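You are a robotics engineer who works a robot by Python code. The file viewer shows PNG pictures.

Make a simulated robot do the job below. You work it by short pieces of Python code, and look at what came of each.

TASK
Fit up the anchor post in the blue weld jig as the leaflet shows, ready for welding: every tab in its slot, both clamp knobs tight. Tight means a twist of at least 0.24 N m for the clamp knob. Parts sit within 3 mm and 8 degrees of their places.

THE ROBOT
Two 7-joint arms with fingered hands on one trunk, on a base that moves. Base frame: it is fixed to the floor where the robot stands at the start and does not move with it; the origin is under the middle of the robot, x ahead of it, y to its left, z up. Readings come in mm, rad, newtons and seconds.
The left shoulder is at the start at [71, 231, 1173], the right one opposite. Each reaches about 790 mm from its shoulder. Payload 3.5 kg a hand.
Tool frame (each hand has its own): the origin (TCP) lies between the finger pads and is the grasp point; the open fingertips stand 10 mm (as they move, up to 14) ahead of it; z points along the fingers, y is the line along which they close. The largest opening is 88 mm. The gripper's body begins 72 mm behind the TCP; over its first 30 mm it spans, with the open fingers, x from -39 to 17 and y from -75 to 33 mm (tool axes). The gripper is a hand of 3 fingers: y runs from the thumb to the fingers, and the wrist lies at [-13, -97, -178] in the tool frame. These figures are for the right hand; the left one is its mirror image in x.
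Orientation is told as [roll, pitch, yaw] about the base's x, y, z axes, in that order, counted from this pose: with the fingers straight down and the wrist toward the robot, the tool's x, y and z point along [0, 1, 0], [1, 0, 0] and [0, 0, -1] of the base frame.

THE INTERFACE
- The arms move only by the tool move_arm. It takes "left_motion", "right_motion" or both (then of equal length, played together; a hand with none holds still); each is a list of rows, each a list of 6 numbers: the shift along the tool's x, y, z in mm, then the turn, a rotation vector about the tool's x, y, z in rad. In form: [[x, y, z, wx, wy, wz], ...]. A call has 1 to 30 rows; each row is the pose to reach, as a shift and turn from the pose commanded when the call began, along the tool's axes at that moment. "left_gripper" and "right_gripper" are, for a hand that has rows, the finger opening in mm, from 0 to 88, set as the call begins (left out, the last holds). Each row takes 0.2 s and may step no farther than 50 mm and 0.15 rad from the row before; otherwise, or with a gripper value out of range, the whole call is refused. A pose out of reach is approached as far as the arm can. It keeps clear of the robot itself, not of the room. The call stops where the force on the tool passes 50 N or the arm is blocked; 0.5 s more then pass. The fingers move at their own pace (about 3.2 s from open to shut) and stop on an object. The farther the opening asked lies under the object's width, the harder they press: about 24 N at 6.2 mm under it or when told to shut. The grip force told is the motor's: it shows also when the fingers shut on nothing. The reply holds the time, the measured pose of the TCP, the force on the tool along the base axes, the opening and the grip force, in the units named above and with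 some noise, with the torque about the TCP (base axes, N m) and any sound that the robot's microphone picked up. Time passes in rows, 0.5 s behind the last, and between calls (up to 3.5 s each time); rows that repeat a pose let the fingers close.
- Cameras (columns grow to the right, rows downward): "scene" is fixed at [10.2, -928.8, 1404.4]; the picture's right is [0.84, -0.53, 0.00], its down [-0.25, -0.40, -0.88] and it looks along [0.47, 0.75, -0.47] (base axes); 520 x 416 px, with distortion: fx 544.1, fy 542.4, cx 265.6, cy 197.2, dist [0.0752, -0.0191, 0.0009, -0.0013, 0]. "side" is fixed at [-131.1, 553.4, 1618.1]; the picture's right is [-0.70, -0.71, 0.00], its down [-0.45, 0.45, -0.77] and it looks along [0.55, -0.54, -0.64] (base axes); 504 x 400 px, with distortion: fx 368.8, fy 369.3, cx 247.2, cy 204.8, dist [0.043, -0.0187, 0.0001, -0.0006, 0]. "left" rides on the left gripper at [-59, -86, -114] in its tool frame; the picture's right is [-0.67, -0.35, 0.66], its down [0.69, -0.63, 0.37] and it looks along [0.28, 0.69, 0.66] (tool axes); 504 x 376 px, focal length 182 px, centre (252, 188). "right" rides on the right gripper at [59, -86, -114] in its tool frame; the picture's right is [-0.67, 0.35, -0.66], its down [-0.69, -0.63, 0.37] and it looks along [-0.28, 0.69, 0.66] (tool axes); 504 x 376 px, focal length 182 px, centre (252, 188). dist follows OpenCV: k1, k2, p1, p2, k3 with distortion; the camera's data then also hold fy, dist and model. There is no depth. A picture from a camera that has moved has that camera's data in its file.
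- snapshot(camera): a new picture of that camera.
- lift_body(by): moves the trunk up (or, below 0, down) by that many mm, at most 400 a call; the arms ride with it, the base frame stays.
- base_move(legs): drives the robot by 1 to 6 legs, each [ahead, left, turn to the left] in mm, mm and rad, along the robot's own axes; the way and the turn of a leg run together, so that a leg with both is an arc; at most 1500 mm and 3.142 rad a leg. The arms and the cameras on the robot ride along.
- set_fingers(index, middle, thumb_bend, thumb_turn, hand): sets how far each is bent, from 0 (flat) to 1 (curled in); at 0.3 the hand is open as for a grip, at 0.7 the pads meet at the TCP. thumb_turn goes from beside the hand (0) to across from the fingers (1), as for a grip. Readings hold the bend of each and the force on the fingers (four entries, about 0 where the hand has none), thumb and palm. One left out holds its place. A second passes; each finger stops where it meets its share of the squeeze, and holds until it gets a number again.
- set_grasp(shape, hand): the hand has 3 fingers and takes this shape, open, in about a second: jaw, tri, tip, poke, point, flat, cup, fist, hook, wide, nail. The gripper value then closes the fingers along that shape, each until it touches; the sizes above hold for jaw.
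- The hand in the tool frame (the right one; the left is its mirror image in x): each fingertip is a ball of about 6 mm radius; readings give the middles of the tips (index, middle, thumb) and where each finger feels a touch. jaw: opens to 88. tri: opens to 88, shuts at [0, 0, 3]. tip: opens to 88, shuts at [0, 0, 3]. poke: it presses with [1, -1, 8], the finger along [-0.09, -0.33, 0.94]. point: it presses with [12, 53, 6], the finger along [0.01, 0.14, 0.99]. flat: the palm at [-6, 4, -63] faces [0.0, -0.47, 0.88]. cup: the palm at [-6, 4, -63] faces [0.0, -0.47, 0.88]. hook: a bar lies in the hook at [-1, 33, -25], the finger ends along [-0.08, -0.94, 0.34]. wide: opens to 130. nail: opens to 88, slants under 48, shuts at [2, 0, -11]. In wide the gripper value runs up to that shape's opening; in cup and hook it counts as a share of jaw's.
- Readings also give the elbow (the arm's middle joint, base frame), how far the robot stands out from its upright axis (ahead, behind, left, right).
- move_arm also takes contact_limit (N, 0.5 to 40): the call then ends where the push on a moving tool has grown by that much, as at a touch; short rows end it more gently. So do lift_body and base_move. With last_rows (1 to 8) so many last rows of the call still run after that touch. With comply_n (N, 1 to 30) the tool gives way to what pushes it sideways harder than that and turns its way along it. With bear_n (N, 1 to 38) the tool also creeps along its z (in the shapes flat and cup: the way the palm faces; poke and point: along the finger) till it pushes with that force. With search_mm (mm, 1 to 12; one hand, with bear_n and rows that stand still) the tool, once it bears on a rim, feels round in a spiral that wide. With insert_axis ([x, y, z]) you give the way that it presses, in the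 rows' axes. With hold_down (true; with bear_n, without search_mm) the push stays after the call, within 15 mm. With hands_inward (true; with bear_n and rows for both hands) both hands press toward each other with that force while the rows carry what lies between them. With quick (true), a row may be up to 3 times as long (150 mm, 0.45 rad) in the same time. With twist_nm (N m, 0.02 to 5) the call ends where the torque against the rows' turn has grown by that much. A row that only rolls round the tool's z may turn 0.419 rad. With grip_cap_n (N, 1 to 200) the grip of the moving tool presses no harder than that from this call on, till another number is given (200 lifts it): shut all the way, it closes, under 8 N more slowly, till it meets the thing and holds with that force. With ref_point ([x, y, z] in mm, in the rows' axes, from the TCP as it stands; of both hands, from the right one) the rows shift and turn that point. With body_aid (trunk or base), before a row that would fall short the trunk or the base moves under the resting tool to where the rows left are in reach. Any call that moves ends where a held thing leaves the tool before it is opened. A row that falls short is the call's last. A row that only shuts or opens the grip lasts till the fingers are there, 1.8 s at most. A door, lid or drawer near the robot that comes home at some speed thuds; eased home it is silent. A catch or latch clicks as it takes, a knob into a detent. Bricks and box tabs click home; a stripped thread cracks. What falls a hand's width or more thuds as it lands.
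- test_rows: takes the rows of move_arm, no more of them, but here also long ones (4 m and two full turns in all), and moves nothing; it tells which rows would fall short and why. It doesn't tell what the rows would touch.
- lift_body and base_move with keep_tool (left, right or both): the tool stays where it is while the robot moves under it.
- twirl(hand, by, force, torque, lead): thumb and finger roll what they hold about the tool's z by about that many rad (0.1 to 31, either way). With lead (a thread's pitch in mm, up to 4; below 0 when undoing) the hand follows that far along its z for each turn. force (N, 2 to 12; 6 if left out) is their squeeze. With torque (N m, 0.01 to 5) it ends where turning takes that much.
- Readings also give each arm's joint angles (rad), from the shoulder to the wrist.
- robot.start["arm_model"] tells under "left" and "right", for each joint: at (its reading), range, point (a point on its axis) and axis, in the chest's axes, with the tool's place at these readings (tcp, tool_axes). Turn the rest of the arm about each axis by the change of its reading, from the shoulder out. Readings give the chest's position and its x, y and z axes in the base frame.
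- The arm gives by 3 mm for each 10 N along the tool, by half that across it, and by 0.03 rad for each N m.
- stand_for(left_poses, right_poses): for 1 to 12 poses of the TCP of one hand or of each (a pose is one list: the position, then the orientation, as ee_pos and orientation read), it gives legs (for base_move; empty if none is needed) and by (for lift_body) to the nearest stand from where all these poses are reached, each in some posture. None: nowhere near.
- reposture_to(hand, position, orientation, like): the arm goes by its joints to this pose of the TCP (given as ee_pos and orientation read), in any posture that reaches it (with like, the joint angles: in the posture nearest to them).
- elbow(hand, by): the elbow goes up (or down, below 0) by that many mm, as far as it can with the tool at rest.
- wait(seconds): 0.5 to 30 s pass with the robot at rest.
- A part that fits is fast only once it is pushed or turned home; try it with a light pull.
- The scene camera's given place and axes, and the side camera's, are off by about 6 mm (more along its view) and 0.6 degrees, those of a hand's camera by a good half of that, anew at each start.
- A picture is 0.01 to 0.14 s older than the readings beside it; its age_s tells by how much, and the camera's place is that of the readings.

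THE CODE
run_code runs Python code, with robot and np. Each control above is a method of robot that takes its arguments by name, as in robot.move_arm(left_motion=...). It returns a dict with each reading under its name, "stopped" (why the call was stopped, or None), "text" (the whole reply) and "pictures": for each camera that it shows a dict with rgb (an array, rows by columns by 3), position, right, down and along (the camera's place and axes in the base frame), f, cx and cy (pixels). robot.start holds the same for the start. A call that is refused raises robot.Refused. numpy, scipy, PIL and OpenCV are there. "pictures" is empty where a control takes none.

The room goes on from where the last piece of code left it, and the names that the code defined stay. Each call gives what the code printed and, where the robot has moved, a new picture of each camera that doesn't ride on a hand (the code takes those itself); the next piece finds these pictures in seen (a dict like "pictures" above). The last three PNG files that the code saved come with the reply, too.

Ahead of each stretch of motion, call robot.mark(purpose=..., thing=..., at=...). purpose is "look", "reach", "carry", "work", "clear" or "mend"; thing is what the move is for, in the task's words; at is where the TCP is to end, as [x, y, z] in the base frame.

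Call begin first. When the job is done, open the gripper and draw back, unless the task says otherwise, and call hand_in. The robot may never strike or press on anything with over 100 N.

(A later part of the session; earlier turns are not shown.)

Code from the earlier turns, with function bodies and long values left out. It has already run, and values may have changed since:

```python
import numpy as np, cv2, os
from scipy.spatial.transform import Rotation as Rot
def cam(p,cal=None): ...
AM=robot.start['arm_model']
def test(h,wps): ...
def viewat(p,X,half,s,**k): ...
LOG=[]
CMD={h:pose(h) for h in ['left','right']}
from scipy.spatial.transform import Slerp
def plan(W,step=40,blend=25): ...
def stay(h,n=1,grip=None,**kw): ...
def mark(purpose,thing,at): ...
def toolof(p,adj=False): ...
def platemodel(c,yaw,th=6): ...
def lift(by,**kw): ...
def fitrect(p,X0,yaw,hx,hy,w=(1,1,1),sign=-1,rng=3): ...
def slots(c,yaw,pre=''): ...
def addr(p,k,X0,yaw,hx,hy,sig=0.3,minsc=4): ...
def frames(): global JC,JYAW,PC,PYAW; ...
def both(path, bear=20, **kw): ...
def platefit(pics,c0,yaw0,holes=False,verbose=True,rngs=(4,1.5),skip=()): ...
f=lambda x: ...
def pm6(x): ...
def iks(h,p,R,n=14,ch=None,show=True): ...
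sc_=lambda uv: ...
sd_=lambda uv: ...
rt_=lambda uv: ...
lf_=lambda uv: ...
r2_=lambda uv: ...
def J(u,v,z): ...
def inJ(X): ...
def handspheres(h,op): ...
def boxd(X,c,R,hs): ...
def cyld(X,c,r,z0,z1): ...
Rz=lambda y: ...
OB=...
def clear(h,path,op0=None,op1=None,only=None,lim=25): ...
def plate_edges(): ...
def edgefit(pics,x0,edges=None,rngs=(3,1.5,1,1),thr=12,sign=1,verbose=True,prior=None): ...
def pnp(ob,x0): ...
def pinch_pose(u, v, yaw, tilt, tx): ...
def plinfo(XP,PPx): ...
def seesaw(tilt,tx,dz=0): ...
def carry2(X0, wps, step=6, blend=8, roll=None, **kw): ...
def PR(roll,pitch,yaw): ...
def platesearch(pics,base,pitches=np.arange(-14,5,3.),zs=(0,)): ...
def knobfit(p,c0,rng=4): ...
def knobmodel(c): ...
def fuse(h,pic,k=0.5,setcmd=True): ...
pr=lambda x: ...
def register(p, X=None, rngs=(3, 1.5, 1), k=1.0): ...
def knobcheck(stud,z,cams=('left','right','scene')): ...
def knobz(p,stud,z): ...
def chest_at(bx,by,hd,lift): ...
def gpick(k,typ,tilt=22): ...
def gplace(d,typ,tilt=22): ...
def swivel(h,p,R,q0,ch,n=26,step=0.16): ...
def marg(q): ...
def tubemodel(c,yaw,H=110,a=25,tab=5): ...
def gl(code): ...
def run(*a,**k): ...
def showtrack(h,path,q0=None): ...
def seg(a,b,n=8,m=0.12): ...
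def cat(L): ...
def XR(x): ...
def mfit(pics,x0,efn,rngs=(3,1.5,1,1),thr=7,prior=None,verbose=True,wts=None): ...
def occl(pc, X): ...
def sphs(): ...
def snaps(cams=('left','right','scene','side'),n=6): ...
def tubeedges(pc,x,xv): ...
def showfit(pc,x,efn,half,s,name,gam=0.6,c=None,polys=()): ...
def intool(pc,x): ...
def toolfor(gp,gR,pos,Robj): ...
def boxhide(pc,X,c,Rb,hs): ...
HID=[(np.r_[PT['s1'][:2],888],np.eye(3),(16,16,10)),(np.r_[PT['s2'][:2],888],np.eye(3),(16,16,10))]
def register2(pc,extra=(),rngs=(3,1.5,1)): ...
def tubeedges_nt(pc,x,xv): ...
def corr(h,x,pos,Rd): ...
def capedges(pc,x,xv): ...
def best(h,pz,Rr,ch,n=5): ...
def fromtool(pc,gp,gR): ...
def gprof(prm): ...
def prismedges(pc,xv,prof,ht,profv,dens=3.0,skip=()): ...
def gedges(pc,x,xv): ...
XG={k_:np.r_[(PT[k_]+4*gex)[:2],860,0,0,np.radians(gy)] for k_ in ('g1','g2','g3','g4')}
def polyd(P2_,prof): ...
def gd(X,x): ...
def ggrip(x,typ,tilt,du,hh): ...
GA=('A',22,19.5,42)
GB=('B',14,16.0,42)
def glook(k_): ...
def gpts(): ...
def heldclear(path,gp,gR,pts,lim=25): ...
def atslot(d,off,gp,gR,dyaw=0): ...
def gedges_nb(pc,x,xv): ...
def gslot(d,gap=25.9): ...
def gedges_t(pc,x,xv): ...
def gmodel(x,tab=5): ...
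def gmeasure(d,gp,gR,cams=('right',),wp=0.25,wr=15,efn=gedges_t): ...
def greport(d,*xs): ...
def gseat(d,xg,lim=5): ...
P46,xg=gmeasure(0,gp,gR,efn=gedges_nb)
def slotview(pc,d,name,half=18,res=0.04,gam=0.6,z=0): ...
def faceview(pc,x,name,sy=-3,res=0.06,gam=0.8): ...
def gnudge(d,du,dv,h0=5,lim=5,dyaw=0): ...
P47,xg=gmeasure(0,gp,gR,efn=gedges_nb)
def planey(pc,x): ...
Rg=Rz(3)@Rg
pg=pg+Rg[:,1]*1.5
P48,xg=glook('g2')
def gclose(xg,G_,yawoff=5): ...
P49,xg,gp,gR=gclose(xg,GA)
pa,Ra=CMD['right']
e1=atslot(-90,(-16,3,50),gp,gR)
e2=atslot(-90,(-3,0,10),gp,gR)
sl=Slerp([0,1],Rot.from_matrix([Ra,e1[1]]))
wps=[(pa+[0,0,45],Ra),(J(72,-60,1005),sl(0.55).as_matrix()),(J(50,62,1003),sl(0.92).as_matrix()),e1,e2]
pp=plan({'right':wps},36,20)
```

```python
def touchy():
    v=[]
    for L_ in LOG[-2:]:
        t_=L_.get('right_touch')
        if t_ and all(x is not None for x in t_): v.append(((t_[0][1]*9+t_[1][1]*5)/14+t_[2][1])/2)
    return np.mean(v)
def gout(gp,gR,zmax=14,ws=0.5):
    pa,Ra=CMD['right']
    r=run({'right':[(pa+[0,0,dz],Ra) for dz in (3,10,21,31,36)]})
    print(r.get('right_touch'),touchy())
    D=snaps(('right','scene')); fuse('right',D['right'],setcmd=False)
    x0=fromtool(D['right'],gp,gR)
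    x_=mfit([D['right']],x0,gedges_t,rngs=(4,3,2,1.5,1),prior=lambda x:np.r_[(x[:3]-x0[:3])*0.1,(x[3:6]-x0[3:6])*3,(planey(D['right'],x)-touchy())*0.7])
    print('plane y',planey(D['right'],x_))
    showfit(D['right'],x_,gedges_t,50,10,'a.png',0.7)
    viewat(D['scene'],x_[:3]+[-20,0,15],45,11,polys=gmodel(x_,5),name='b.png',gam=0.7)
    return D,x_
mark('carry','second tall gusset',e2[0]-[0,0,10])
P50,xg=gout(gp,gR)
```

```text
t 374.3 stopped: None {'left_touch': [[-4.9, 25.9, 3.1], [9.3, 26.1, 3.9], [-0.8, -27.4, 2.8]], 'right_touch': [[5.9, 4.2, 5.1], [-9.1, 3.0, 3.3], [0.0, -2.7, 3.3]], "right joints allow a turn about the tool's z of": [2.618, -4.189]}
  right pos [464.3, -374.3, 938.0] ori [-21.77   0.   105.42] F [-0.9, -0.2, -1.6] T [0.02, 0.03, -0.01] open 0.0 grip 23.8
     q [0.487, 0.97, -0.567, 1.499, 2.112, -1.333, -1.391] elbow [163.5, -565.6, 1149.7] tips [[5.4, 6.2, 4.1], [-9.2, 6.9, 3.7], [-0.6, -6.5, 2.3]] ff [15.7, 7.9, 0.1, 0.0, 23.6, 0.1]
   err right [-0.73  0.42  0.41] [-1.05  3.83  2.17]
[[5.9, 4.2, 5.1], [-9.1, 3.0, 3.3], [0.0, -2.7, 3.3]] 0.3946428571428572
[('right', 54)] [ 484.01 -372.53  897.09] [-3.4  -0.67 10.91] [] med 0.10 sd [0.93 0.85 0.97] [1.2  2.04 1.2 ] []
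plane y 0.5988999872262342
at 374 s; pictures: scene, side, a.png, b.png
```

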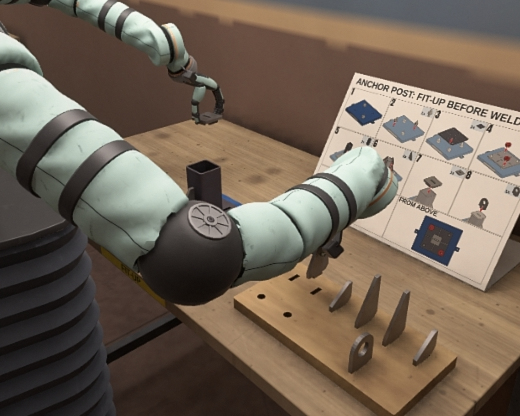

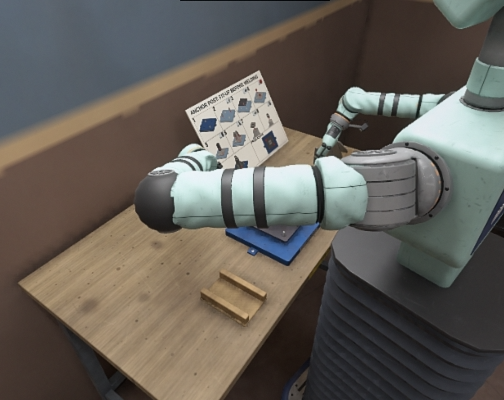

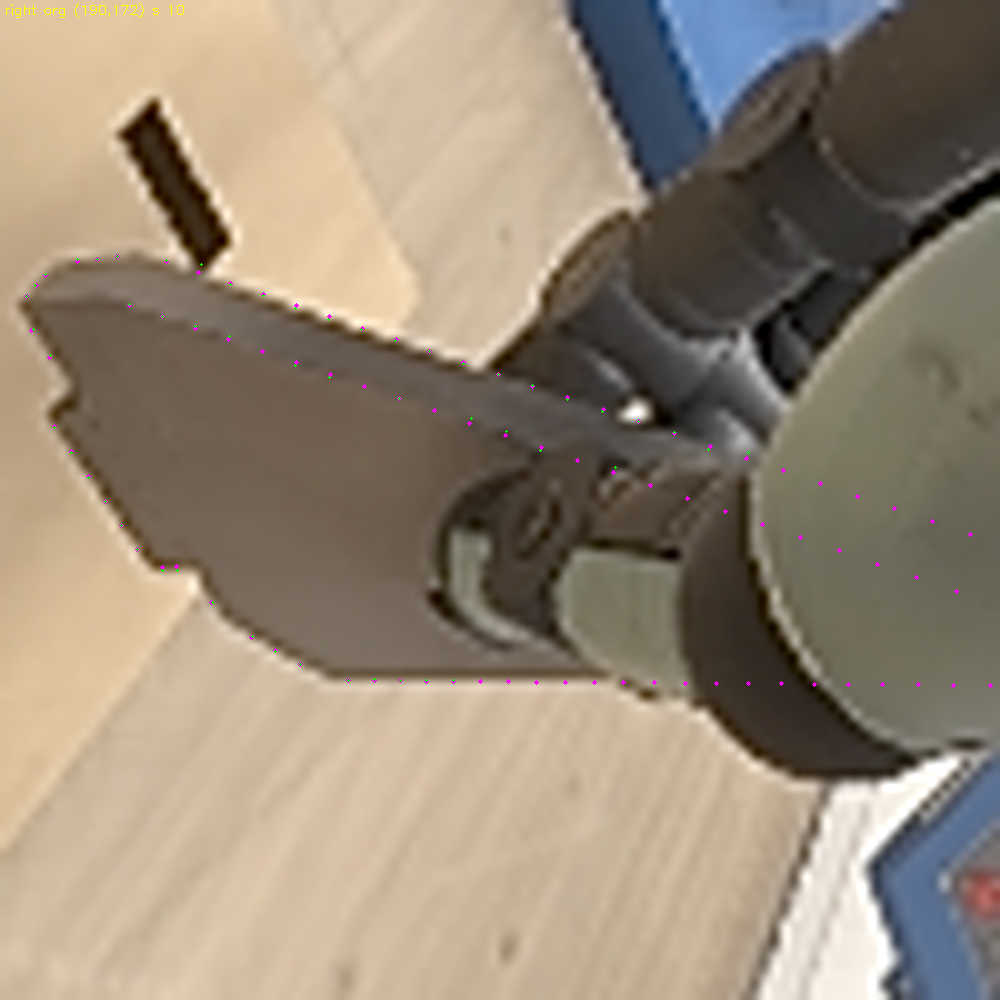

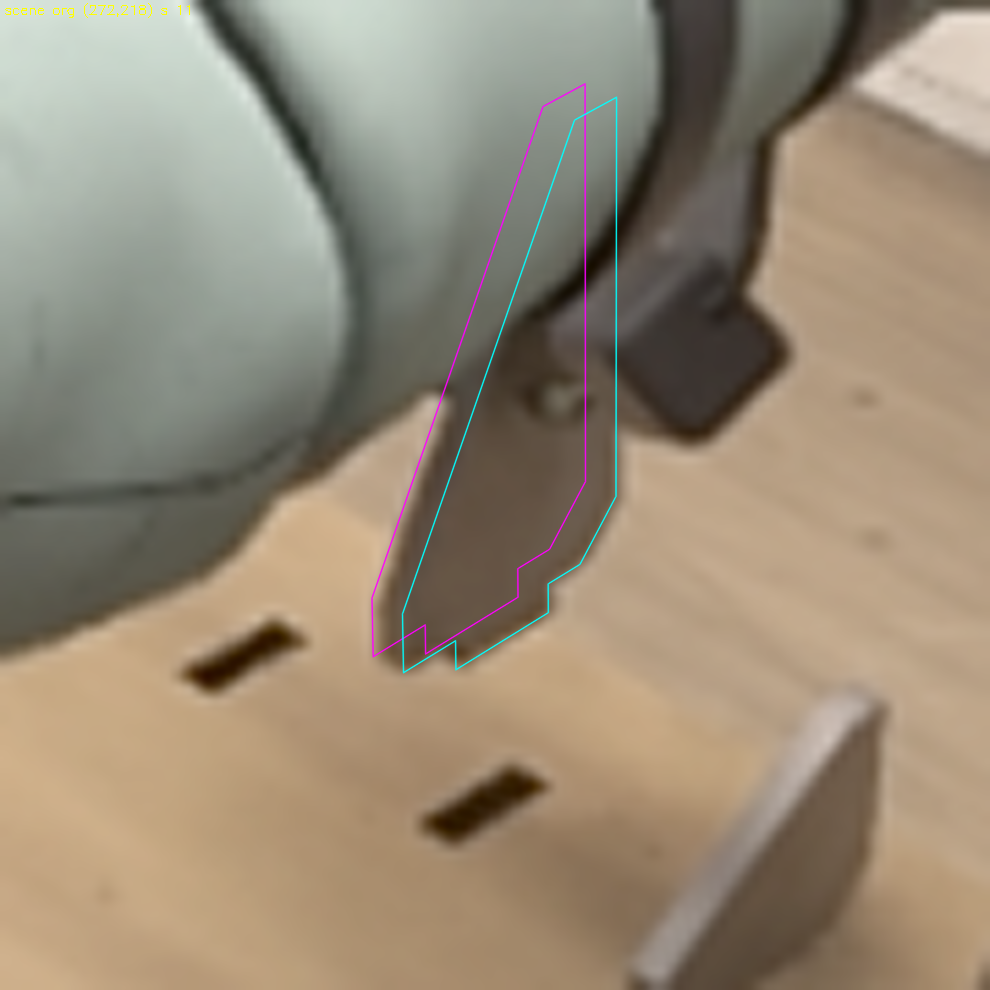

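```python
gp,gR=intool(P50['right'],xg)
pa,Ra=CMD['right']
e1=atslot(-90,(-16,3,50),gp,gR); e2=atslot(-90,(-3,0,11),gp,gR)
sl=Slerp([0,1],Rot.from_matrix([Ra,e1[1]]))
wps=[(J(72,-60,1008),sl(0.55).as_matrix()),(J(52,64,1006),sl(0.92).as_matrix()),e1,e2]
pp=plan({'right':wps},34,20)
clear('right',pp['right'],0,0,lim=40); heldclear(pp['right'][:-4],gp,gR,gpts(),40)
r=run(pp)
P51,xg=gmeasure(-90,gp,gR)
```

```text
right {'st2': (38.0, 18, [5.0, 13.0, -5.0]), 'tube': (7.5, 18, [-10.0, 4.0, 3.0])}
held {'tube': (18.6, 14)}
t 379.3 stopped: None {'left_touch': [[-4.3, 25.8, 3.5], [9.5, 24.8, 2.7], [-2.1, -28.4, 1.6]], 'right_touch': [[4.6, 3.9, 2.6], [-9.1, 1.8, 2.2], [0.1, -3.5, 3.3]], "right joints allow a turn about the tool's z of": [0.349, -2.793]}
  right pos [396.1, -47.3, 929.6] ori [-21.6   -3.5   14.78] F [0.8, 0.5, -0.9] T [0.01, -0.02, 0.03] open 0.0 grip 23.7
     q [0.66, 0.033, -1.117, 1.632, 0.534, -2.14, 1.602] elbow [211.5, -300.5, 1054.4] tips [[5.4, 6.2, 4.1], [-9.2, 6.9, 3.7], [0.4, -6.0, 3.2]] ff [15.0, 7.5, 0.0, 0.0, 22.4, 0.0]
   err right [ 0.12  0.12 -0.58] [-3.09 -2.12 -2.03]
register right 33 128 [ 0.08 -0.56 -1.34] [ 0.03 -0.   -0.01]
[('right', 53)] [399.8  -68.   888.06] [ -1.2   -0.59 -77.38] [] med 0.10 sd [0.85 0.79 1.09] [0.88 1.38 0.93] []
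tab - slot [-1.2  -1.78  9.81] turn [-1.19 -0.62  2.28]
tab - slot [-1.8   0.11  9.64] turn [ 0.07 -0.24 -0.1 ]
at 379 s; pictures: scene, side, a.png, b.png
```

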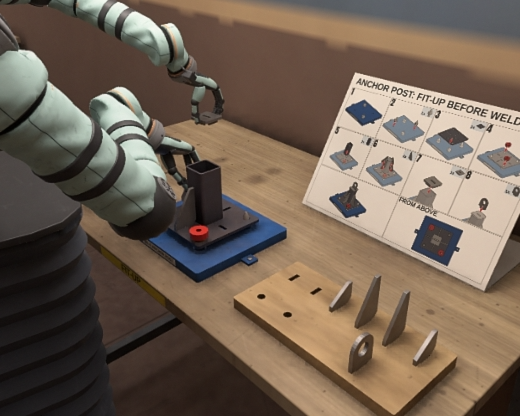

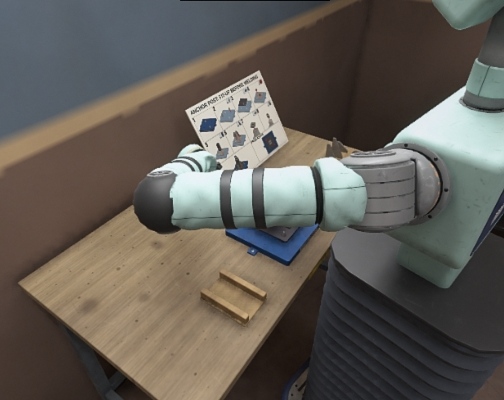

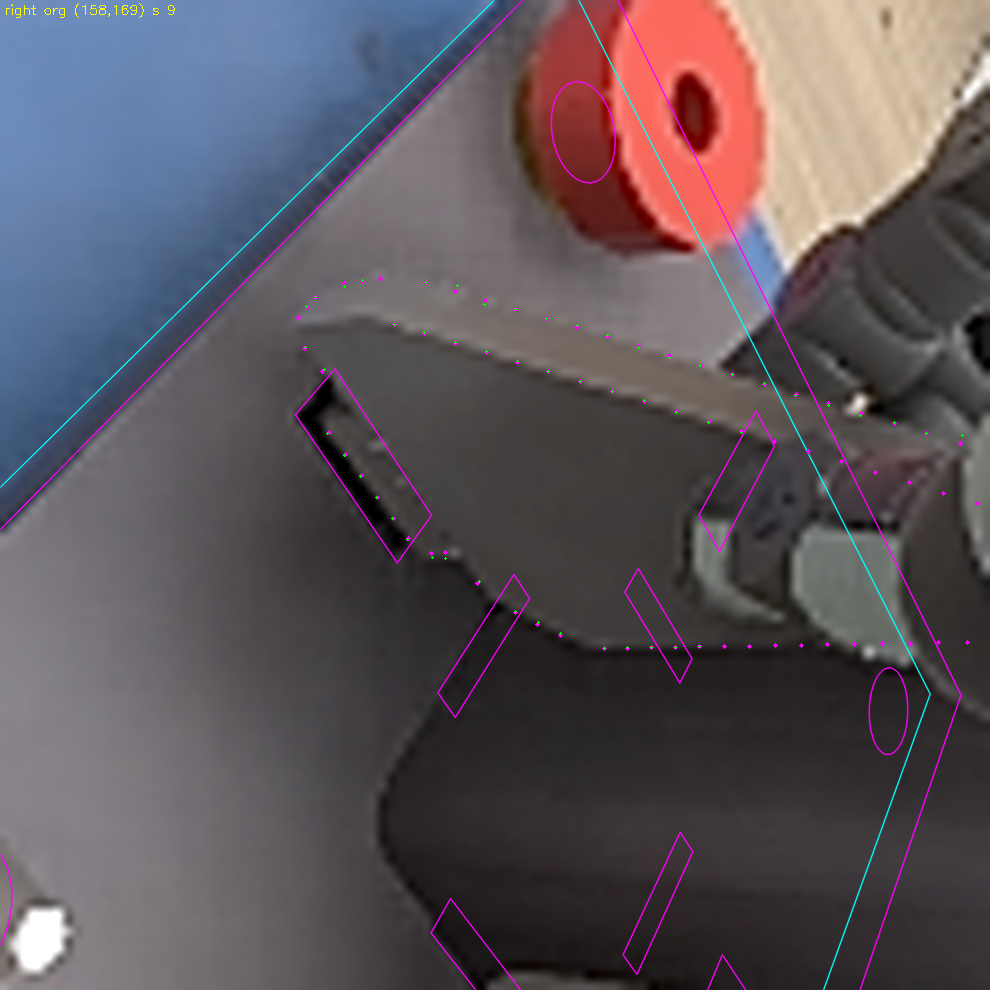

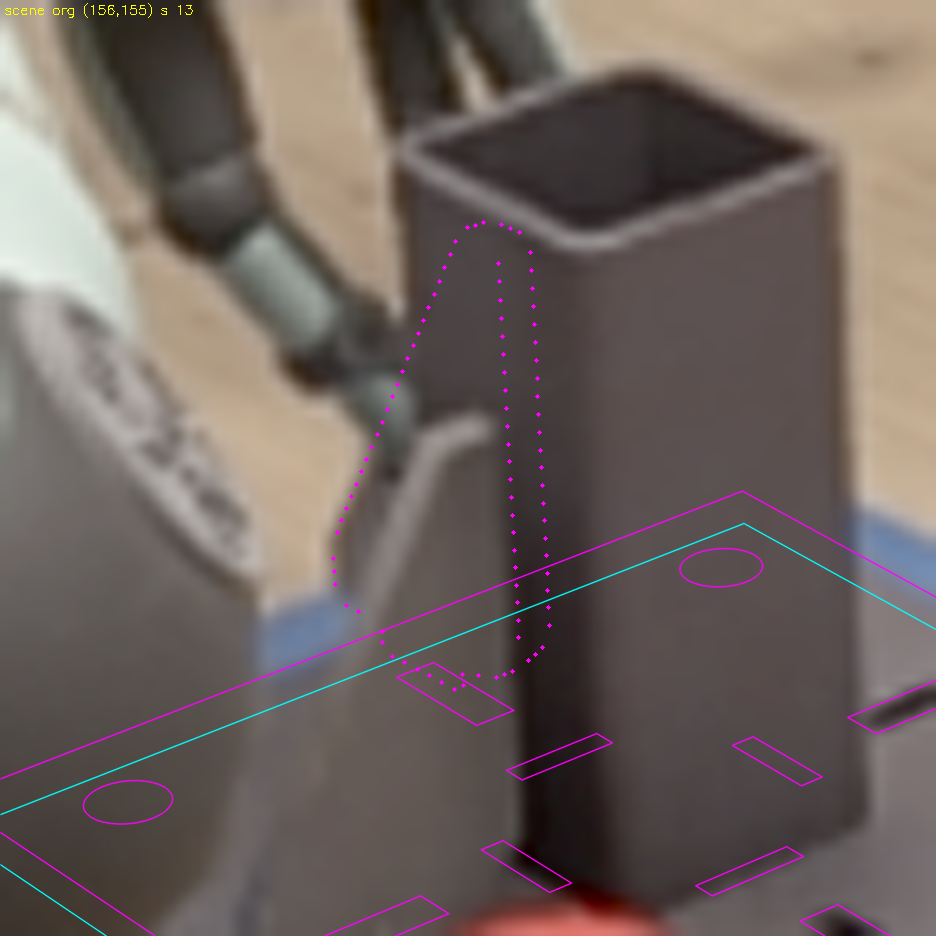

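```python
def gfree(pc,x0,py,efn=gedges_t,wy=1.0):
    a_,R_=toolof(pc,True); tip0=XR(x0).T@(a_+R_@[0,0,3]-x0[:3])
    def pri(x):
        tip=XR(x).T@(a_+R_@[0,0,3]-x[:3])
        return np.r_[(tip-tip0)[[0,2]]*0.3,Rot.from_matrix(XR(x0).T@XR(x)).as_rotvec()*[2,10,2],(planey(pc,x)-py)*wy]
    return mfit([pc],x0,efn,rngs=(2.5,1.5,1,1),thr=5,prior=pri)
def deeper(pc,x,dz):
    c_=x[:3]+XR(x)@[-25,0,-5]; d_=c_-cam(pc)[1]; return np.r_[x[:3]+d_/abs(d_[2])*dz,x[3:6]]
x0=fromtool(P51['right'],gp,gR)
for py in (0.6,0,-0.6):
    x_=gfree(P51['right'],x0,py); greport(-90,x_,deeper(P51['right'],x_,1.0)); print(planey(P51['right'],x_))
xg=gfree(P51['right'],x0,0)
showfit(P51['right'],xg,gedges_t,45,11,'a.png',0.7,c=gslot(-90)[:3]+[0,15,15])
slotview(P51['right'],-90,'b.png',gam=1.0,z=4.2)
print(AM['right']['range'])
```

```text
[('right', 52)] [400.05 -68.14 887.53] [ -1.62  -0.14 -77.36] [] med 0.10 sd [0.7  0.7  0.78] [0.97 1.54 0.93] []
tab - slot [-1.01 -1.57  9.47] turn [-1.62 -0.18  2.3 ]
tab - slot [-0.35 -0.81  8.47] turn [-1.62 -0.18  2.3 ]
0.30915267244823547
[('right', 53)] [399.73 -67.91 888.07] [ -1.53  -0.24 -77.13] [] med 0.10 sd [0.64 0.66 0.64] [0.95 1.54 0.9 ] []
tab - slot [-1.3  -1.94  9.97] turn [-1.52 -0.28  2.52]
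tab - slot [-0.63 -1.19  8.97] turn [-1.52 -0.28  2.52]
-0.1064441406360874
[('right', 53)] [399.37 -67.61 888.57] [ -1.45  -0.13 -76.92] [] med 0.10 sd [0.66 0.69 0.66] [0.95 1.57 0.93] []
tab - slot [-1.65 -2.34 10.52] turn [-1.45 -0.17  2.74]
tab - slot [-0.98 -1.58  9.52] turn [-1.45 -0.17  2.74]
-0.5294218606301921
[('right', 53)] [399.73 -67.91 888.07] [ -1.53  -0.24 -77.13] [] med 0.10 sd [0.64 0.66 0.64] [0.95 1.54 0.9 ] []
[[-1.15192, 2.96706], [-0.40143, 2.56563], [-2.56563, 2.56563], [0.03491, 2.51327], [-2.86234, 2.86234], [-2.86234, 2.86234], [-3.00197, 3.00197]]
at 379 s; pictures: a.png, b.png
```

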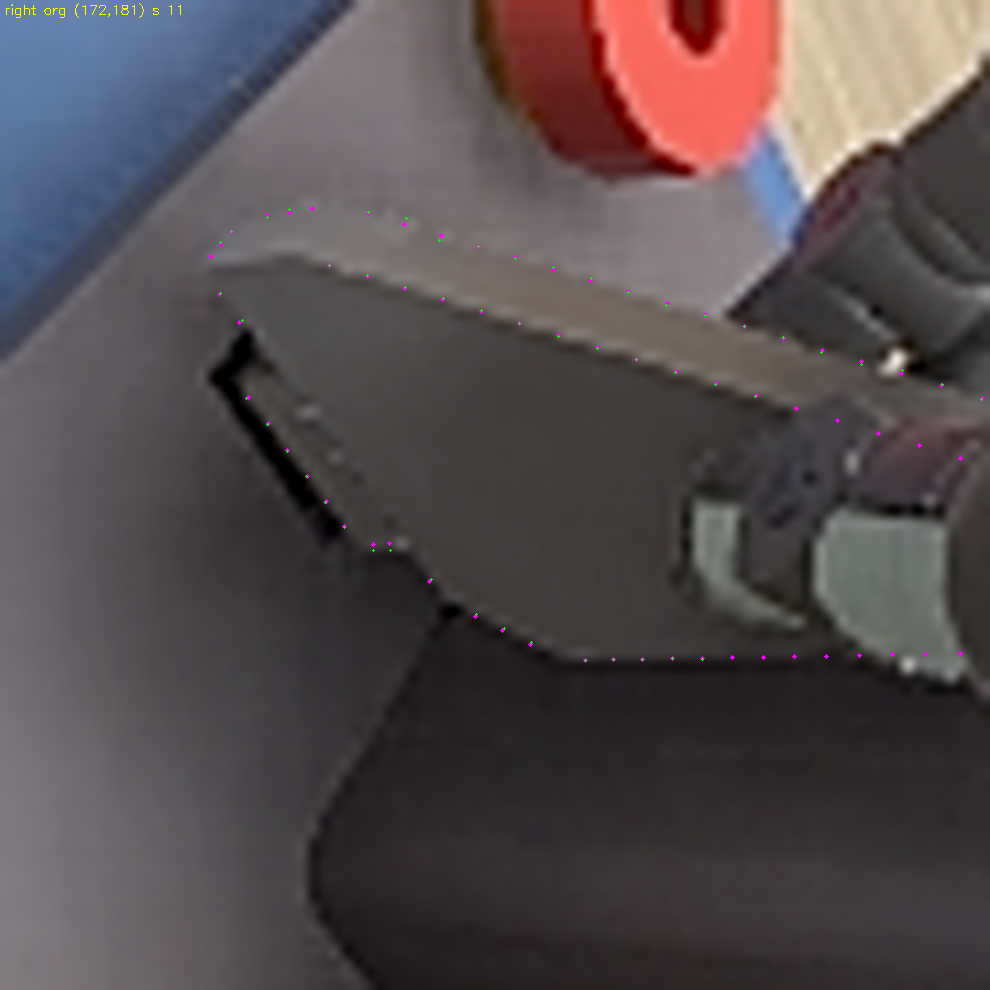

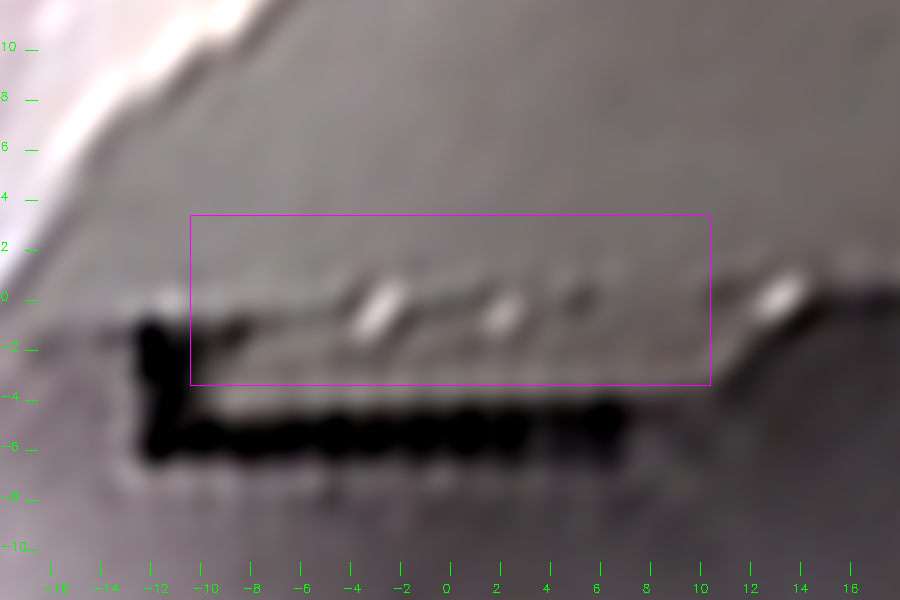

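```python
xd=deeper(P51['right'],xg,1.1); gp,gR=intool(P51['right'],xg)
r=gseat(-90,xd)
P52,xg=gmeasure(-90,gp,gR,efn=gedges_nb)
slotview(P52['right'],-90,'b.png',gam=1.0)
```

```text
expected end [396.04 -48.08 920.7 ]
t 382.2 stopped: stopped in row 10 (right hand): the force on the tool changed by as much as was asked; the commanded pose now lies on the row's line, as far along as the tool got {'left_touch': [[-5.1, 25.7, 3.3], [9.2, 25.9, 2.5], [0.3, -28.2, 2.1]], 'right_touch': [[5.0, 2.6, 3.4], [-8.9, 3.4, 3.7], [0.6, -2.9, 3.4]], "right joints allow a turn about the tool's z of": [0.349, -2.793], 'stopped in row 10 (right hand)': "the force on the tool changed by as much as was asked; the commanded pose now lies on the row's line, as far along as the tool got"}
  right pos [396.9, -48.1, 919.2] ori [-21.49  -4.98  12.55] F [-0.3, -0.1, -1.2] T [0.01, -0.01, -0.01] open 0.0 grip 24.0
     q [0.648, 0.026, -1.136, 1.593, 0.483, -2.115, 1.642] elbow [206.8, -299.9, 1053.3] tips [[5.4, 6.2, 4.1], [-9.2, 6.9, 3.7], [0.5, -6.9, 2.8]] ff [14.9, 7.6, 0.0, 0.0, 22.8, 0.0]
register right 27 128 [ 0.98 -1.33 -1.94] [ 0.01 -0.01  0.02]
[('right', 44)] [401.27 -68.89 877.01] [  0.12   0.07 -79.55] [] med 0.09 sd [0.8  0.73 1.01] [0.9  1.28 0.81] []
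tab - slot [-0.08  0.45 -0.95] turn [0.12 0.07 0.11]
tab - slot [ 0.09  0.51 -1.21] turn [-0.08 -0.07  0.3 ]
at 382 s; pictures: scene, side, a.png, b.png
```

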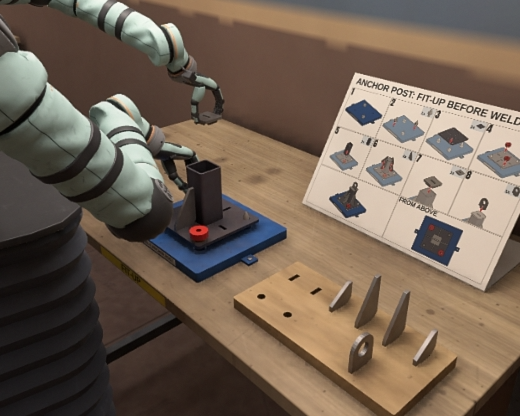

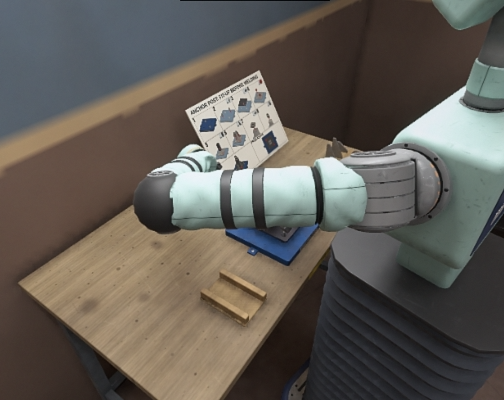

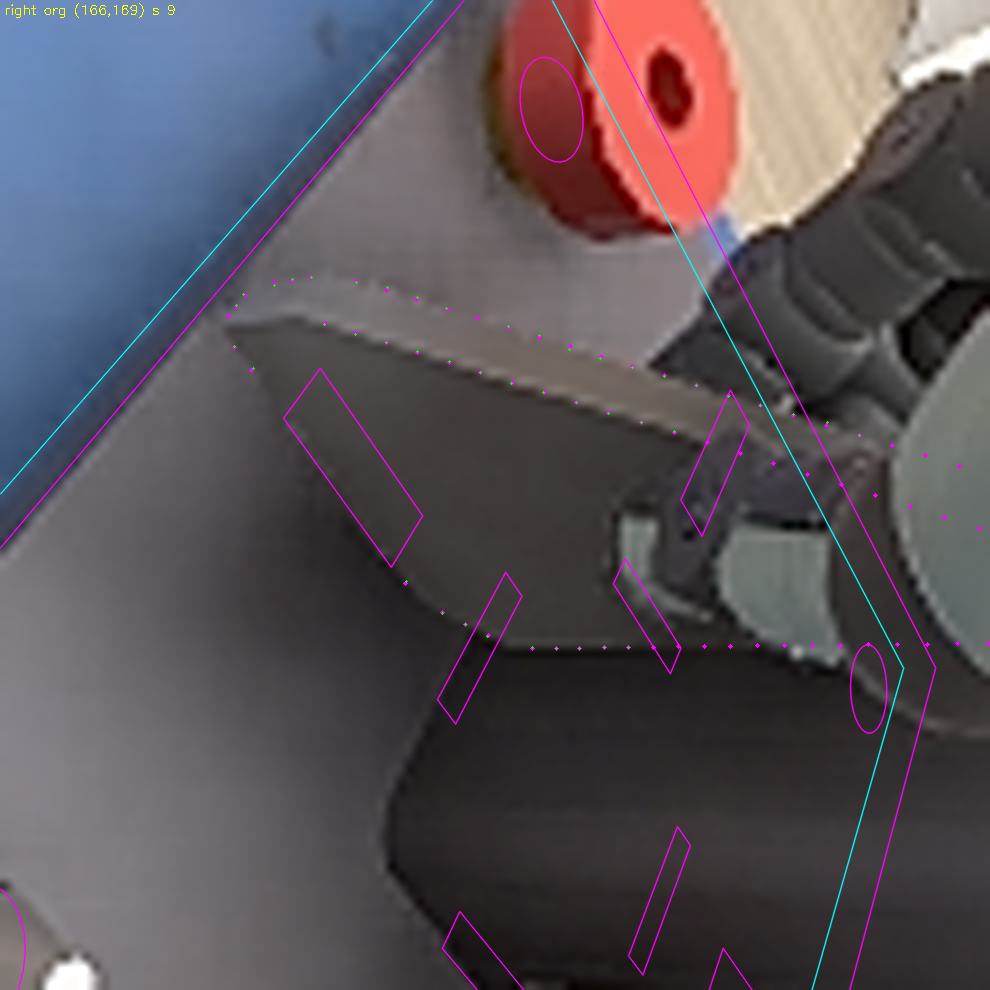

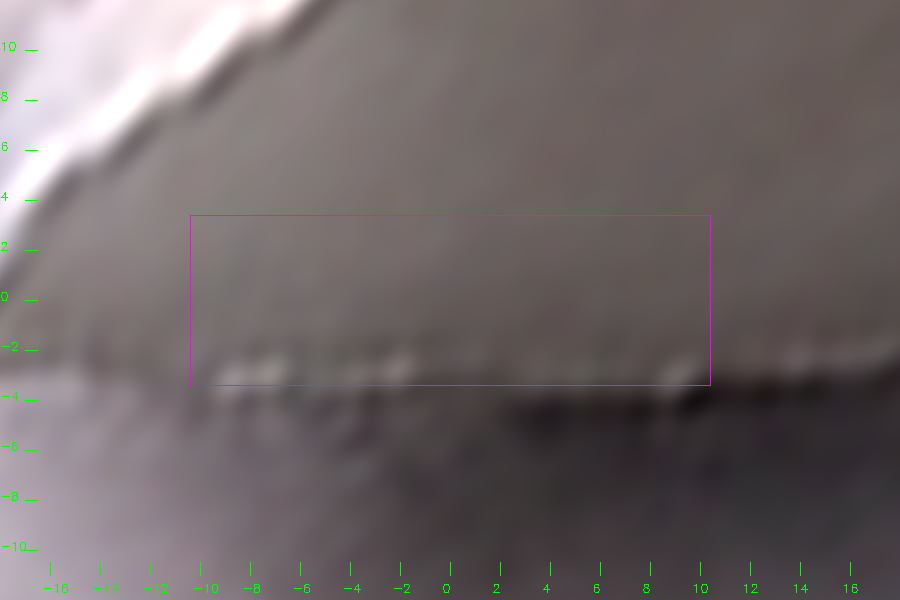

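```python
OB['gl']=lambda X:gd(X,gslot(-90))
for d_ in (0,-90):
    x_=gslot(d_); HID+=[(x_[:3]+XR(x_)@[-23,0,12],XR(x_),(24,4,13)),(x_[:3]+XR(x_)@[-17,0,45],XR(x_),(18,4,30))]
pa,Ra=CMD['right']
pg,Rg=ggrip(XG['g3'],*GB); Rg=Rz(2)@Rg; pg=pg+Rg[:,1]*0.3
sl=Slerp([0,1],Rot.from_matrix([Ra,Rg]))
wps=[(pa-45*Ra[:,2],Ra),(J(5,62,1012),sl(0.05).as_matrix()),(J(40,-60,1020),sl(0.25).as_matrix()),(pg-85*Rg[:,2]+[-4,25,0],Rg),(pg-55*Rg[:,2],Rg),(pg-5*Rg[:,2],Rg)]
pp=plan({'right':wps},42,18)
clear('right',pp['right'],24,24,lim=40); run(pp,dry=True); qe=showtrack('right',pp['right'])
e1=ggrip(gslot(90),*GB)
print(test('right',wps+[(pg,Rg),(pg+[0,0,40],Rg),(pg+[0,10,100],Rg),(e1[0]+[0,-40,60],e1[1]),e1])['text'])
```

```text
right {'st2': (32.4, 0, [5.0, 16.0, 3.0]), 'g3': (5.2, 18, [0.0, -16.0, 2.0]), 'g4': (8.7, 19, [9.0, 32.0, -31.0]), 'tube': (11.6, 0, [-9.0, 16.0, 3.0]), 'sh1': (21.4, 19, [-0.0, -22.0, -11.0]), 'eye': (21.4, 19, [-12.0, 35.0, -23.0]), 'gl': (6.3, 0, [-9.0, 16.0, 3.0])}
20 rows every row is in reach
right fingertips at the last pose, as now bent (base frame): [[491.0, -480.0, 903.0], [477.0, -483.0, 900.0], [483.0, -468.0, 902.0]]
[395. -44. 931.] [ 0.65  0.01 -1.12  1.6   0.49 -2.14  1.64] [ 207. -293. 1054.]
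[391. -35. 958.] [ 0.65 -0.04 -1.06  1.64  0.52 -2.25  1.63] [ 204. -279. 1054.]
[395. -32. 997.] [ 0.64 -0.11 -0.97  1.68  0.53 -2.38  1.63] [ 200. -260. 1056.]
[ 408.  -54. 1014.] [ 0.63 -0.1  -0.89  1.73  0.53 -2.43  1.65] [ 199. -265. 1054.]
[ 426.  -89. 1016.] [ 0.6  -0.04 -0.82  1.78  0.52 -2.43  1.67] [ 199. -285. 1050.]
[ 444. -125. 1019.] [ 0.59  0.02 -0.75  1.82  0.52 -2.41  1.69] [ 201. -305. 1048.]
[ 454. -160. 1018.] [ 0.56  0.07 -0.68  1.85  0.5  -2.4   1.72] [ 196. -322. 1044.]
[ 455. -193. 1015.] [ 0.5   0.1  -0.62  1.9   0.48 -2.41  1.78] [ 184. -335. 1036.]
[ 456. -226. 1011.] [ 0.45  0.13 -0.56  1.93  0.45 -2.4   1.83] [ 173. -347. 1030.]
[ 457. -259. 1007.] [ 0.41  0.15 -0.48  1.96  0.44 -2.39  1.88] [ 162. -358. 1025.]
[ 458. -292. 1003.] [ 0.37  0.17 -0.4   1.97  0.43 -2.38  1.93] [ 153. -368. 1022.]
[ 459. -326.  999.] [ 0.34  0.19 -0.32  1.98  0.43 -2.36  1.98] [ 146. -376. 1019.]
[ 460. -359.  995.] [ 0.32  0.2  -0.23  1.97  0.43 -2.33  2.02] [ 140. -384. 1018.]
[ 461. -392.  991.] [ 0.3   0.22 -0.14  1.95  0.43 -2.31  2.06] [ 136. -390. 1018.]
[ 462. -425.  987.] [ 0.3   0.23 -0.05  1.93  0.44 -2.29  2.1 ] [ 135. -396. 1019.]
[ 465. -457.  978.] [ 0.29  0.26  0.02  1.87  0.45 -2.23  2.14] [ 134. -407. 1021.]
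[ 475. -475.  948.] [ 0.28  0.33 -0.01  1.76  0.44 -2.08  2.14] [ 130. -428. 1026.]
[ 482. -475.  923.] [ 0.28  0.36 -0.06  1.68  0.4  -1.97  2.15] [ 130. -433. 1028.]
[ 485. -475.  910.] [ 0.28  0.36 -0.09  1.63  0.38 -1.92  2.16] [ 130. -435. 1029.]
[ 486. -475.  907.] [ 0.28  0.36 -0.09  1.62  0.38 -1.91  2.16] [ 131. -435. 1029.]
every row is in reach
right fingertips at the last pose, as now bent (base frame): [[417.0, -129.0, 917.0], [419.0, -143.0, 914.0], [405.0, -137.0, 917.0]]
at 382 s; pictures: scene, side
```

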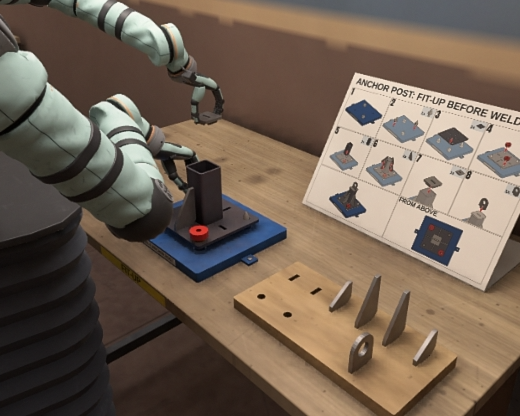

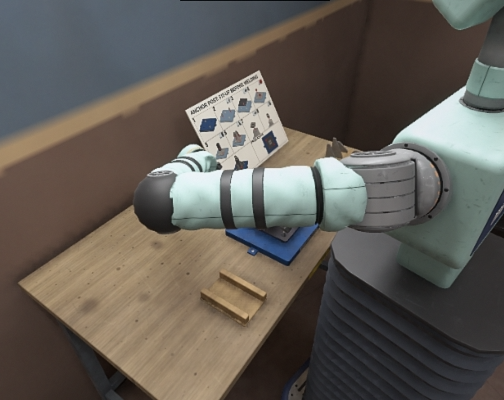

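```python
def lagged(h,path,tau=0.2):
    P_=[CMD[h]]+list(path)+[path[-1]]*3; ts=np.arange(len(P_))*0.2; sl_=Slerp(ts,Rot.from_matrix([x[1] for x in P_])); ps=np.array([x[0] for x in P_])
    cur=ps[0].copy(); tl=0; out=[]
    for t_ in np.arange(0.05,ts[-1],0.05):
        a_=1-np.exp(-0.05/tau); cur=cur+a_*(np.array([np.interp(t_,ts,ps[:,k]) for k in range(3)])-cur); tl+=a_*(t_-tl); out.append((cur.copy(),sl_(tl).as_matrix()))
    return out
wps=[(pa-45*Ra[:,2],Ra),(J(5,66,1025),sl(0.05).as_matrix()),(J(45,-60,1030),sl(0.25).as_matrix()),(pg-90*Rg[:,2]+[-4,14,0],Rg),(pg-62*Rg[:,2],Rg),(pg-5*Rg[:,2],Rg)]
pp=plan({'right':wps},38,18)
m_=clear('right',lagged('right',pp['right']),24,24,lim=40); clear('right',pp['right'],24,24,lim=40)
if m_>2:
    mark('clear','second tall gusset',wps[0][0])
    r=stay('right',1,grip=24)
    mark('reach','third tall gusset',pg)
    r=run(pp)
    P53,xg=glook('g3')
```

```text
right {'pinA': (36.7, 0, [-0.0, -21.0, -8.0]), 'st2': (23.4, 0, [5.0, 16.0, 3.0]), 'plate': (31.3, 0, [0.0, -16.0, 2.0]), 'g3': (5.3, 98, [0.0, -16.0, 2.0]), 'g4': (8.9, 98, [9.0, 32.0, -31.0]), 'tube': (7.3, 0, [-9.0, 16.0, 3.0]), 'sh1': (21.7, 98, [-0.0, -22.0, -11.0]), 'eye': (21.4, 97, [-12.0, 35.0, -23.0]), 'gn': (37.5, 0, [0.0, -16.0, 2.0]), 'gl': (5.4, 0, [0.0, -16.0, 2.0])}
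right {'st2': (31.5, 0, [5.0, 16.0, 3.0]), 'g3': (5.2, 20, [0.0, -16.0, 2.0]), 'g4': (8.7, 21, [9.0, 32.0, -31.0]), 'tube': (11.3, 0, [-9.0, 16.0, 3.0]), 'sh1': (21.4, 21, [-0.0, -22.0, -11.0]), 'eye': (21.4, 21, [-12.0, 35.0, -23.0]), 'gl': (6.4, 0, [-9.0, 16.0, 3.0])}
t 383.6 stopped: None {'left_mean force': [-0.02, -0.27, -1.4], 'left_touch': [[-5.0, 26.0, 2.5], [8.8, 25.6, 2.8], [-0.3, -28.1, 1.4]], 'right_mean force': [0.13, -0.42, 0.47], "right joints allow a turn about the tool's z of": [0.349, -2.793]}
  right pos [395.7, -49.1, 919.9] ori [-21.49  -4.98  12.55] F [-0.2, -0.1, -0.3] T [0.01, 0.05, -0.02] open 21.2 grip 0.0
     q [0.646, 0.026, -1.136, 1.595, 0.482, -2.115, 1.644] elbow [206.8, -299.8, 1052.6] tips [[4.7, 17.6, 3.4], [-10.3, 18.1, 3.0], [0.4, -18.3, 2.6]] ff [0.0, 0.1, 0.1, 0.1, 0.0, 0.1]
   err right [-1.2 -1.   0.7] [0. 0. 0.]
t 388.8 stopped: None {'left_touch': [[-4.1, 26.0, 3.4], [8.8, 26.2, 2.8], [-0.1, -27.7, 3.0]], "right joints allow a turn about the tool's z of": [1.571, -6.283]}
  right pos [482.5, -475.9, 905.2] ori [ 13.98   0.06 -77.75] F [-0.6, 0.0, 0.1] T [-0.02, -0.03, 0.0] open 21.4 grip 0.1
     q [0.291, 0.504, -0.234, 1.649, 0.536, -1.965, 2.337] elbow [131.3, -473.1, 1043.0] tips [[4.7, 17.6, 3.4], [-10.3, 18.1, 3.0], [0.4, -18.3, 2.6]] ff [0.0, 0.1, 0.0, 0.0, 0.1, 0.0]
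   err right [-3.24 -1.27 -1.35] [ 0.9   0.55 -1.75]
[('right', 53)] [ 502.8  -471.84  860.18] [ 0.11  0.14 10.15] [] med 0.12 sd [0.2  0.64 0.83] [0.34 0.26 0.59] []
seen - known [ 0.08 -0.67  0.48] [ 0.11  0.14 -0.2 ]
at 389 s; pictures: scene, side, a.png, b.png
```

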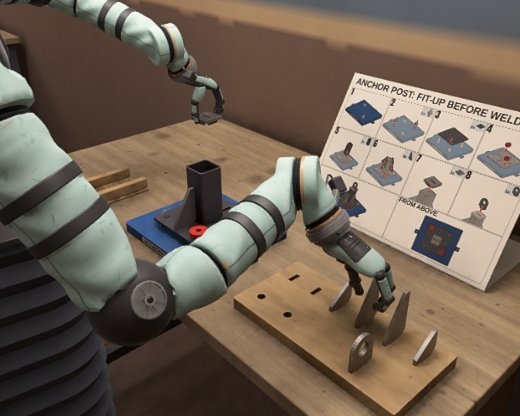

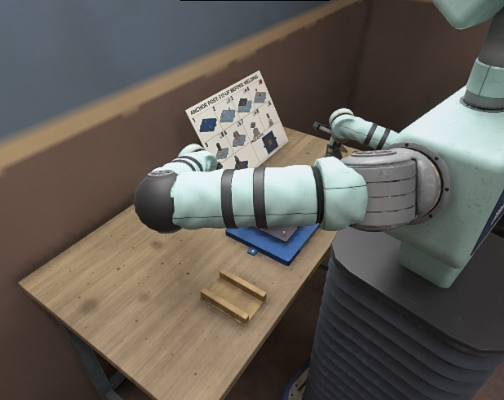

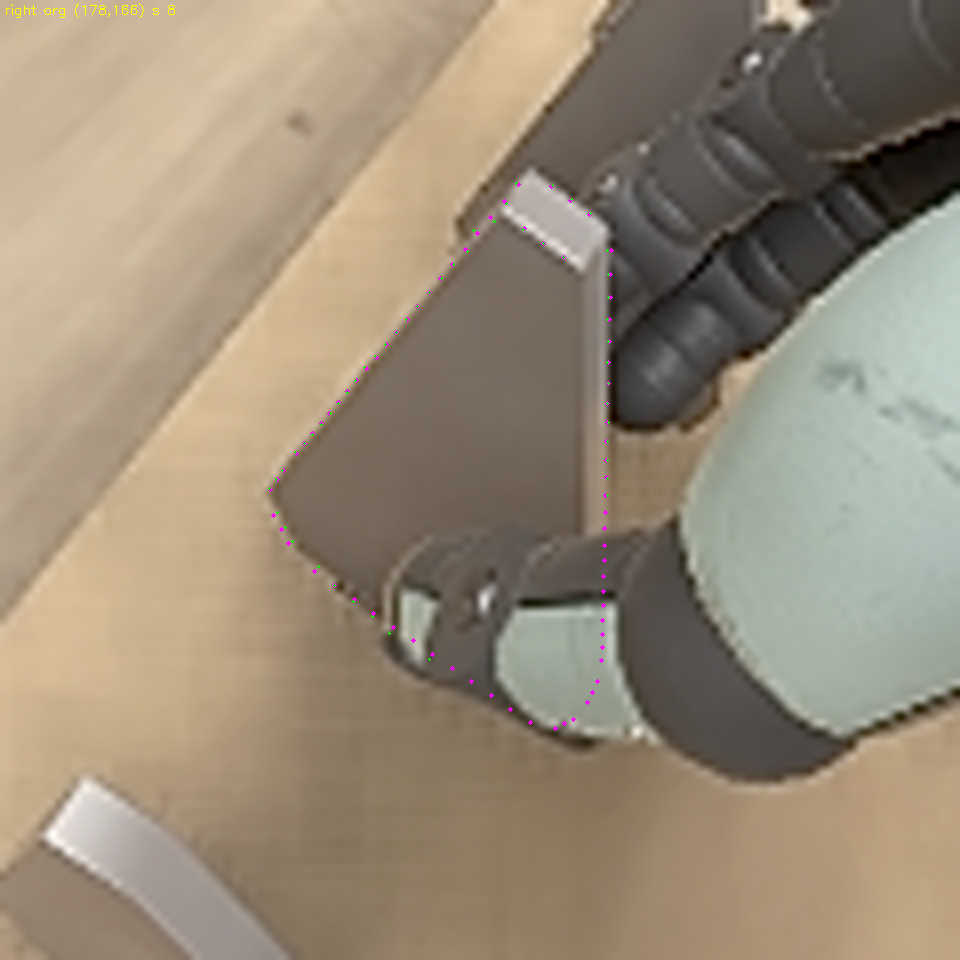

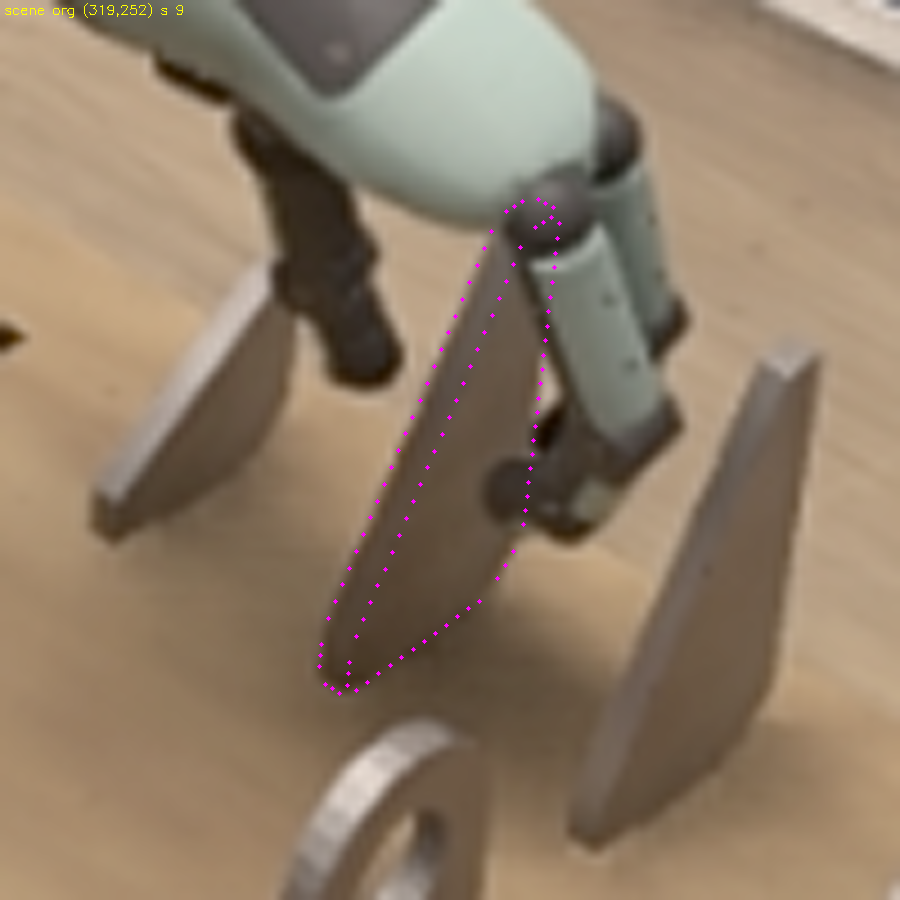

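```python
def gclose(xg,G_,yawoff=3,yo=0.2):
    pg,Rg=ggrip(np.r_[xg[:3],0,0,np.radians(10.3)],*G_); pa,Ra=CMD['right']
    Rg=Rz(yawoff)@Rg; pg=pg+Rg[:,1]*yo
    r=run({'right':[((pa+2*pg)/3,Rg)]+[(pg,Rg)]*4},{'right':0})
    print(r.get('right_touch'))
    D=snaps(('right','scene')); fuse('right',D['right'],setcmd=False)
    x_=mfit([D['right']],xg,gedges,rngs=(6,4,2,1.5,1),prior=lambda x:np.r_[(x[:3]-xg[:3])*0.4,(x[3:6]-xg[3:6])*10])
    gp,gR=intool(D['right'],x_); print('TCP in gusset',-gR.T@gp,np.degrees(Rot.from_matrix(ggrip(np.zeros(6),*G_)[1]@gR).as_rotvec()),'plane y',planey(D['right'],x_))
    showfit(D['right'],x_,gedges,60,8,'c.png',0.7)
    return D,x_,gp,gR,r
P54,xg,gp,gR,r=gclose((xg+XG['g3'])/2,GB)
if all(t_ is not None for t_ in r['right_touch']) and r['right_finger forces'][4]>15:
    OB.pop('g3',None)
    mark('carry','third tall gusset',ggrip(gslot(90),*GB)[0])
    P55,xg=gout(gp,gR)
```

```text
t 390.3 stopped: None {'left_mean force': [0.19, -0.17, -1.69], 'left_touch': [[-4.9, 26.7, 3.3], [9.3, 26.2, 3.0], [0.1, -27.9, 2.6]], 'right_mean force': [0.16, -0.08, 0.15], 'right_touch': [[6.1, 1.9, 3.1], [-9.1, 3.0, 3.2], [-0.5, -4.2, 2.9]], "right joints allow a turn about the tool's z of": [1.571, -6.283]}
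  right pos [486.8, -474.8, 900.4] ori [ 13.98   0.23 -76.89] F [0.1, -1.0, -0.4] T [-0.04, 0.0, -0.01] open 0.0 grip 23.7
     q [0.295, 0.511, -0.25, 1.632, 0.529, -1.93, 2.321] elbow [132.3, -471.9, 1045.1] tips [[4.8, 4.9, 4.3], [-8.8, 6.3, 2.9], [-1.5, -6.4, 3.3]] ff [15.6, 7.5, 0.1, 0.1, 22.7, 0.1]
   err right [-0.2  -0.22 -1.54] [ 3.82  1.25 -3.33]
[[6.1, 1.9, 3.1], [-9.1, 3.0, 3.2], [-0.5, -4.2, 2.9]]
[('right', 51)] [ 502.17 -471.51  859.59] [-0.42  0.82 13.42] [] med 0.14 sd [0.24 0.54 0.85] [0.45 0.28 1.38] []
TCP in gusset [-16.34  -0.04  41.71] [-0.55  0.75  0.29] plane y -0.01780346954050451
t 391.8 stopped: None {'left_touch': [[-4.9, 25.8, 1.9], [9.4, 26.0, 2.5], [0.1, -27.9, 3.1]], 'right_touch': [[5.2, 1.9, 4.0], [-10.9, 2.5, 3.0], [-0.9, -3.8, 4.0]], "right joints allow a turn about the tool's z of": [1.571, -1.745]}
  right pos [486.1, -474.1, 938.4] ori [ 13.98   0.23 -76.89] F [0.4, -0.6, -0.7] T [0.02, 0.01, -0.01] open 0.0 grip 23.4
     q [0.309, 0.485, -0.171, 1.717, 0.583, -2.07, 2.302] elbow [138.9, -467.0, 1044.2] tips [[4.3, 4.0, 4.0], [-10.1, 6.0, 3.9], [-1.1, -7.0, 2.1]] ff [16.2, 8.0, 0.1, 0.0, 24.3, 0.1]
   err right [-0.9   0.48  0.46] [ 3.82  1.25 -3.33]
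[[5.2, 1.9, 4.0], [-10.9, 2.5, 3.0], [-0.9, -3.8, 4.0]] -0.8982142857142859
[('right', 58)] [ 500.35 -469.16  896.66] [ 0.81  1.95 15.85] [] med 0.11 sd [0.21 0.49 0.71] [0.38 0.21 0.82] []
plane y -0.6838266780103514
at 392 s; pictures: scene, side, c.png, a.png, b.png
```

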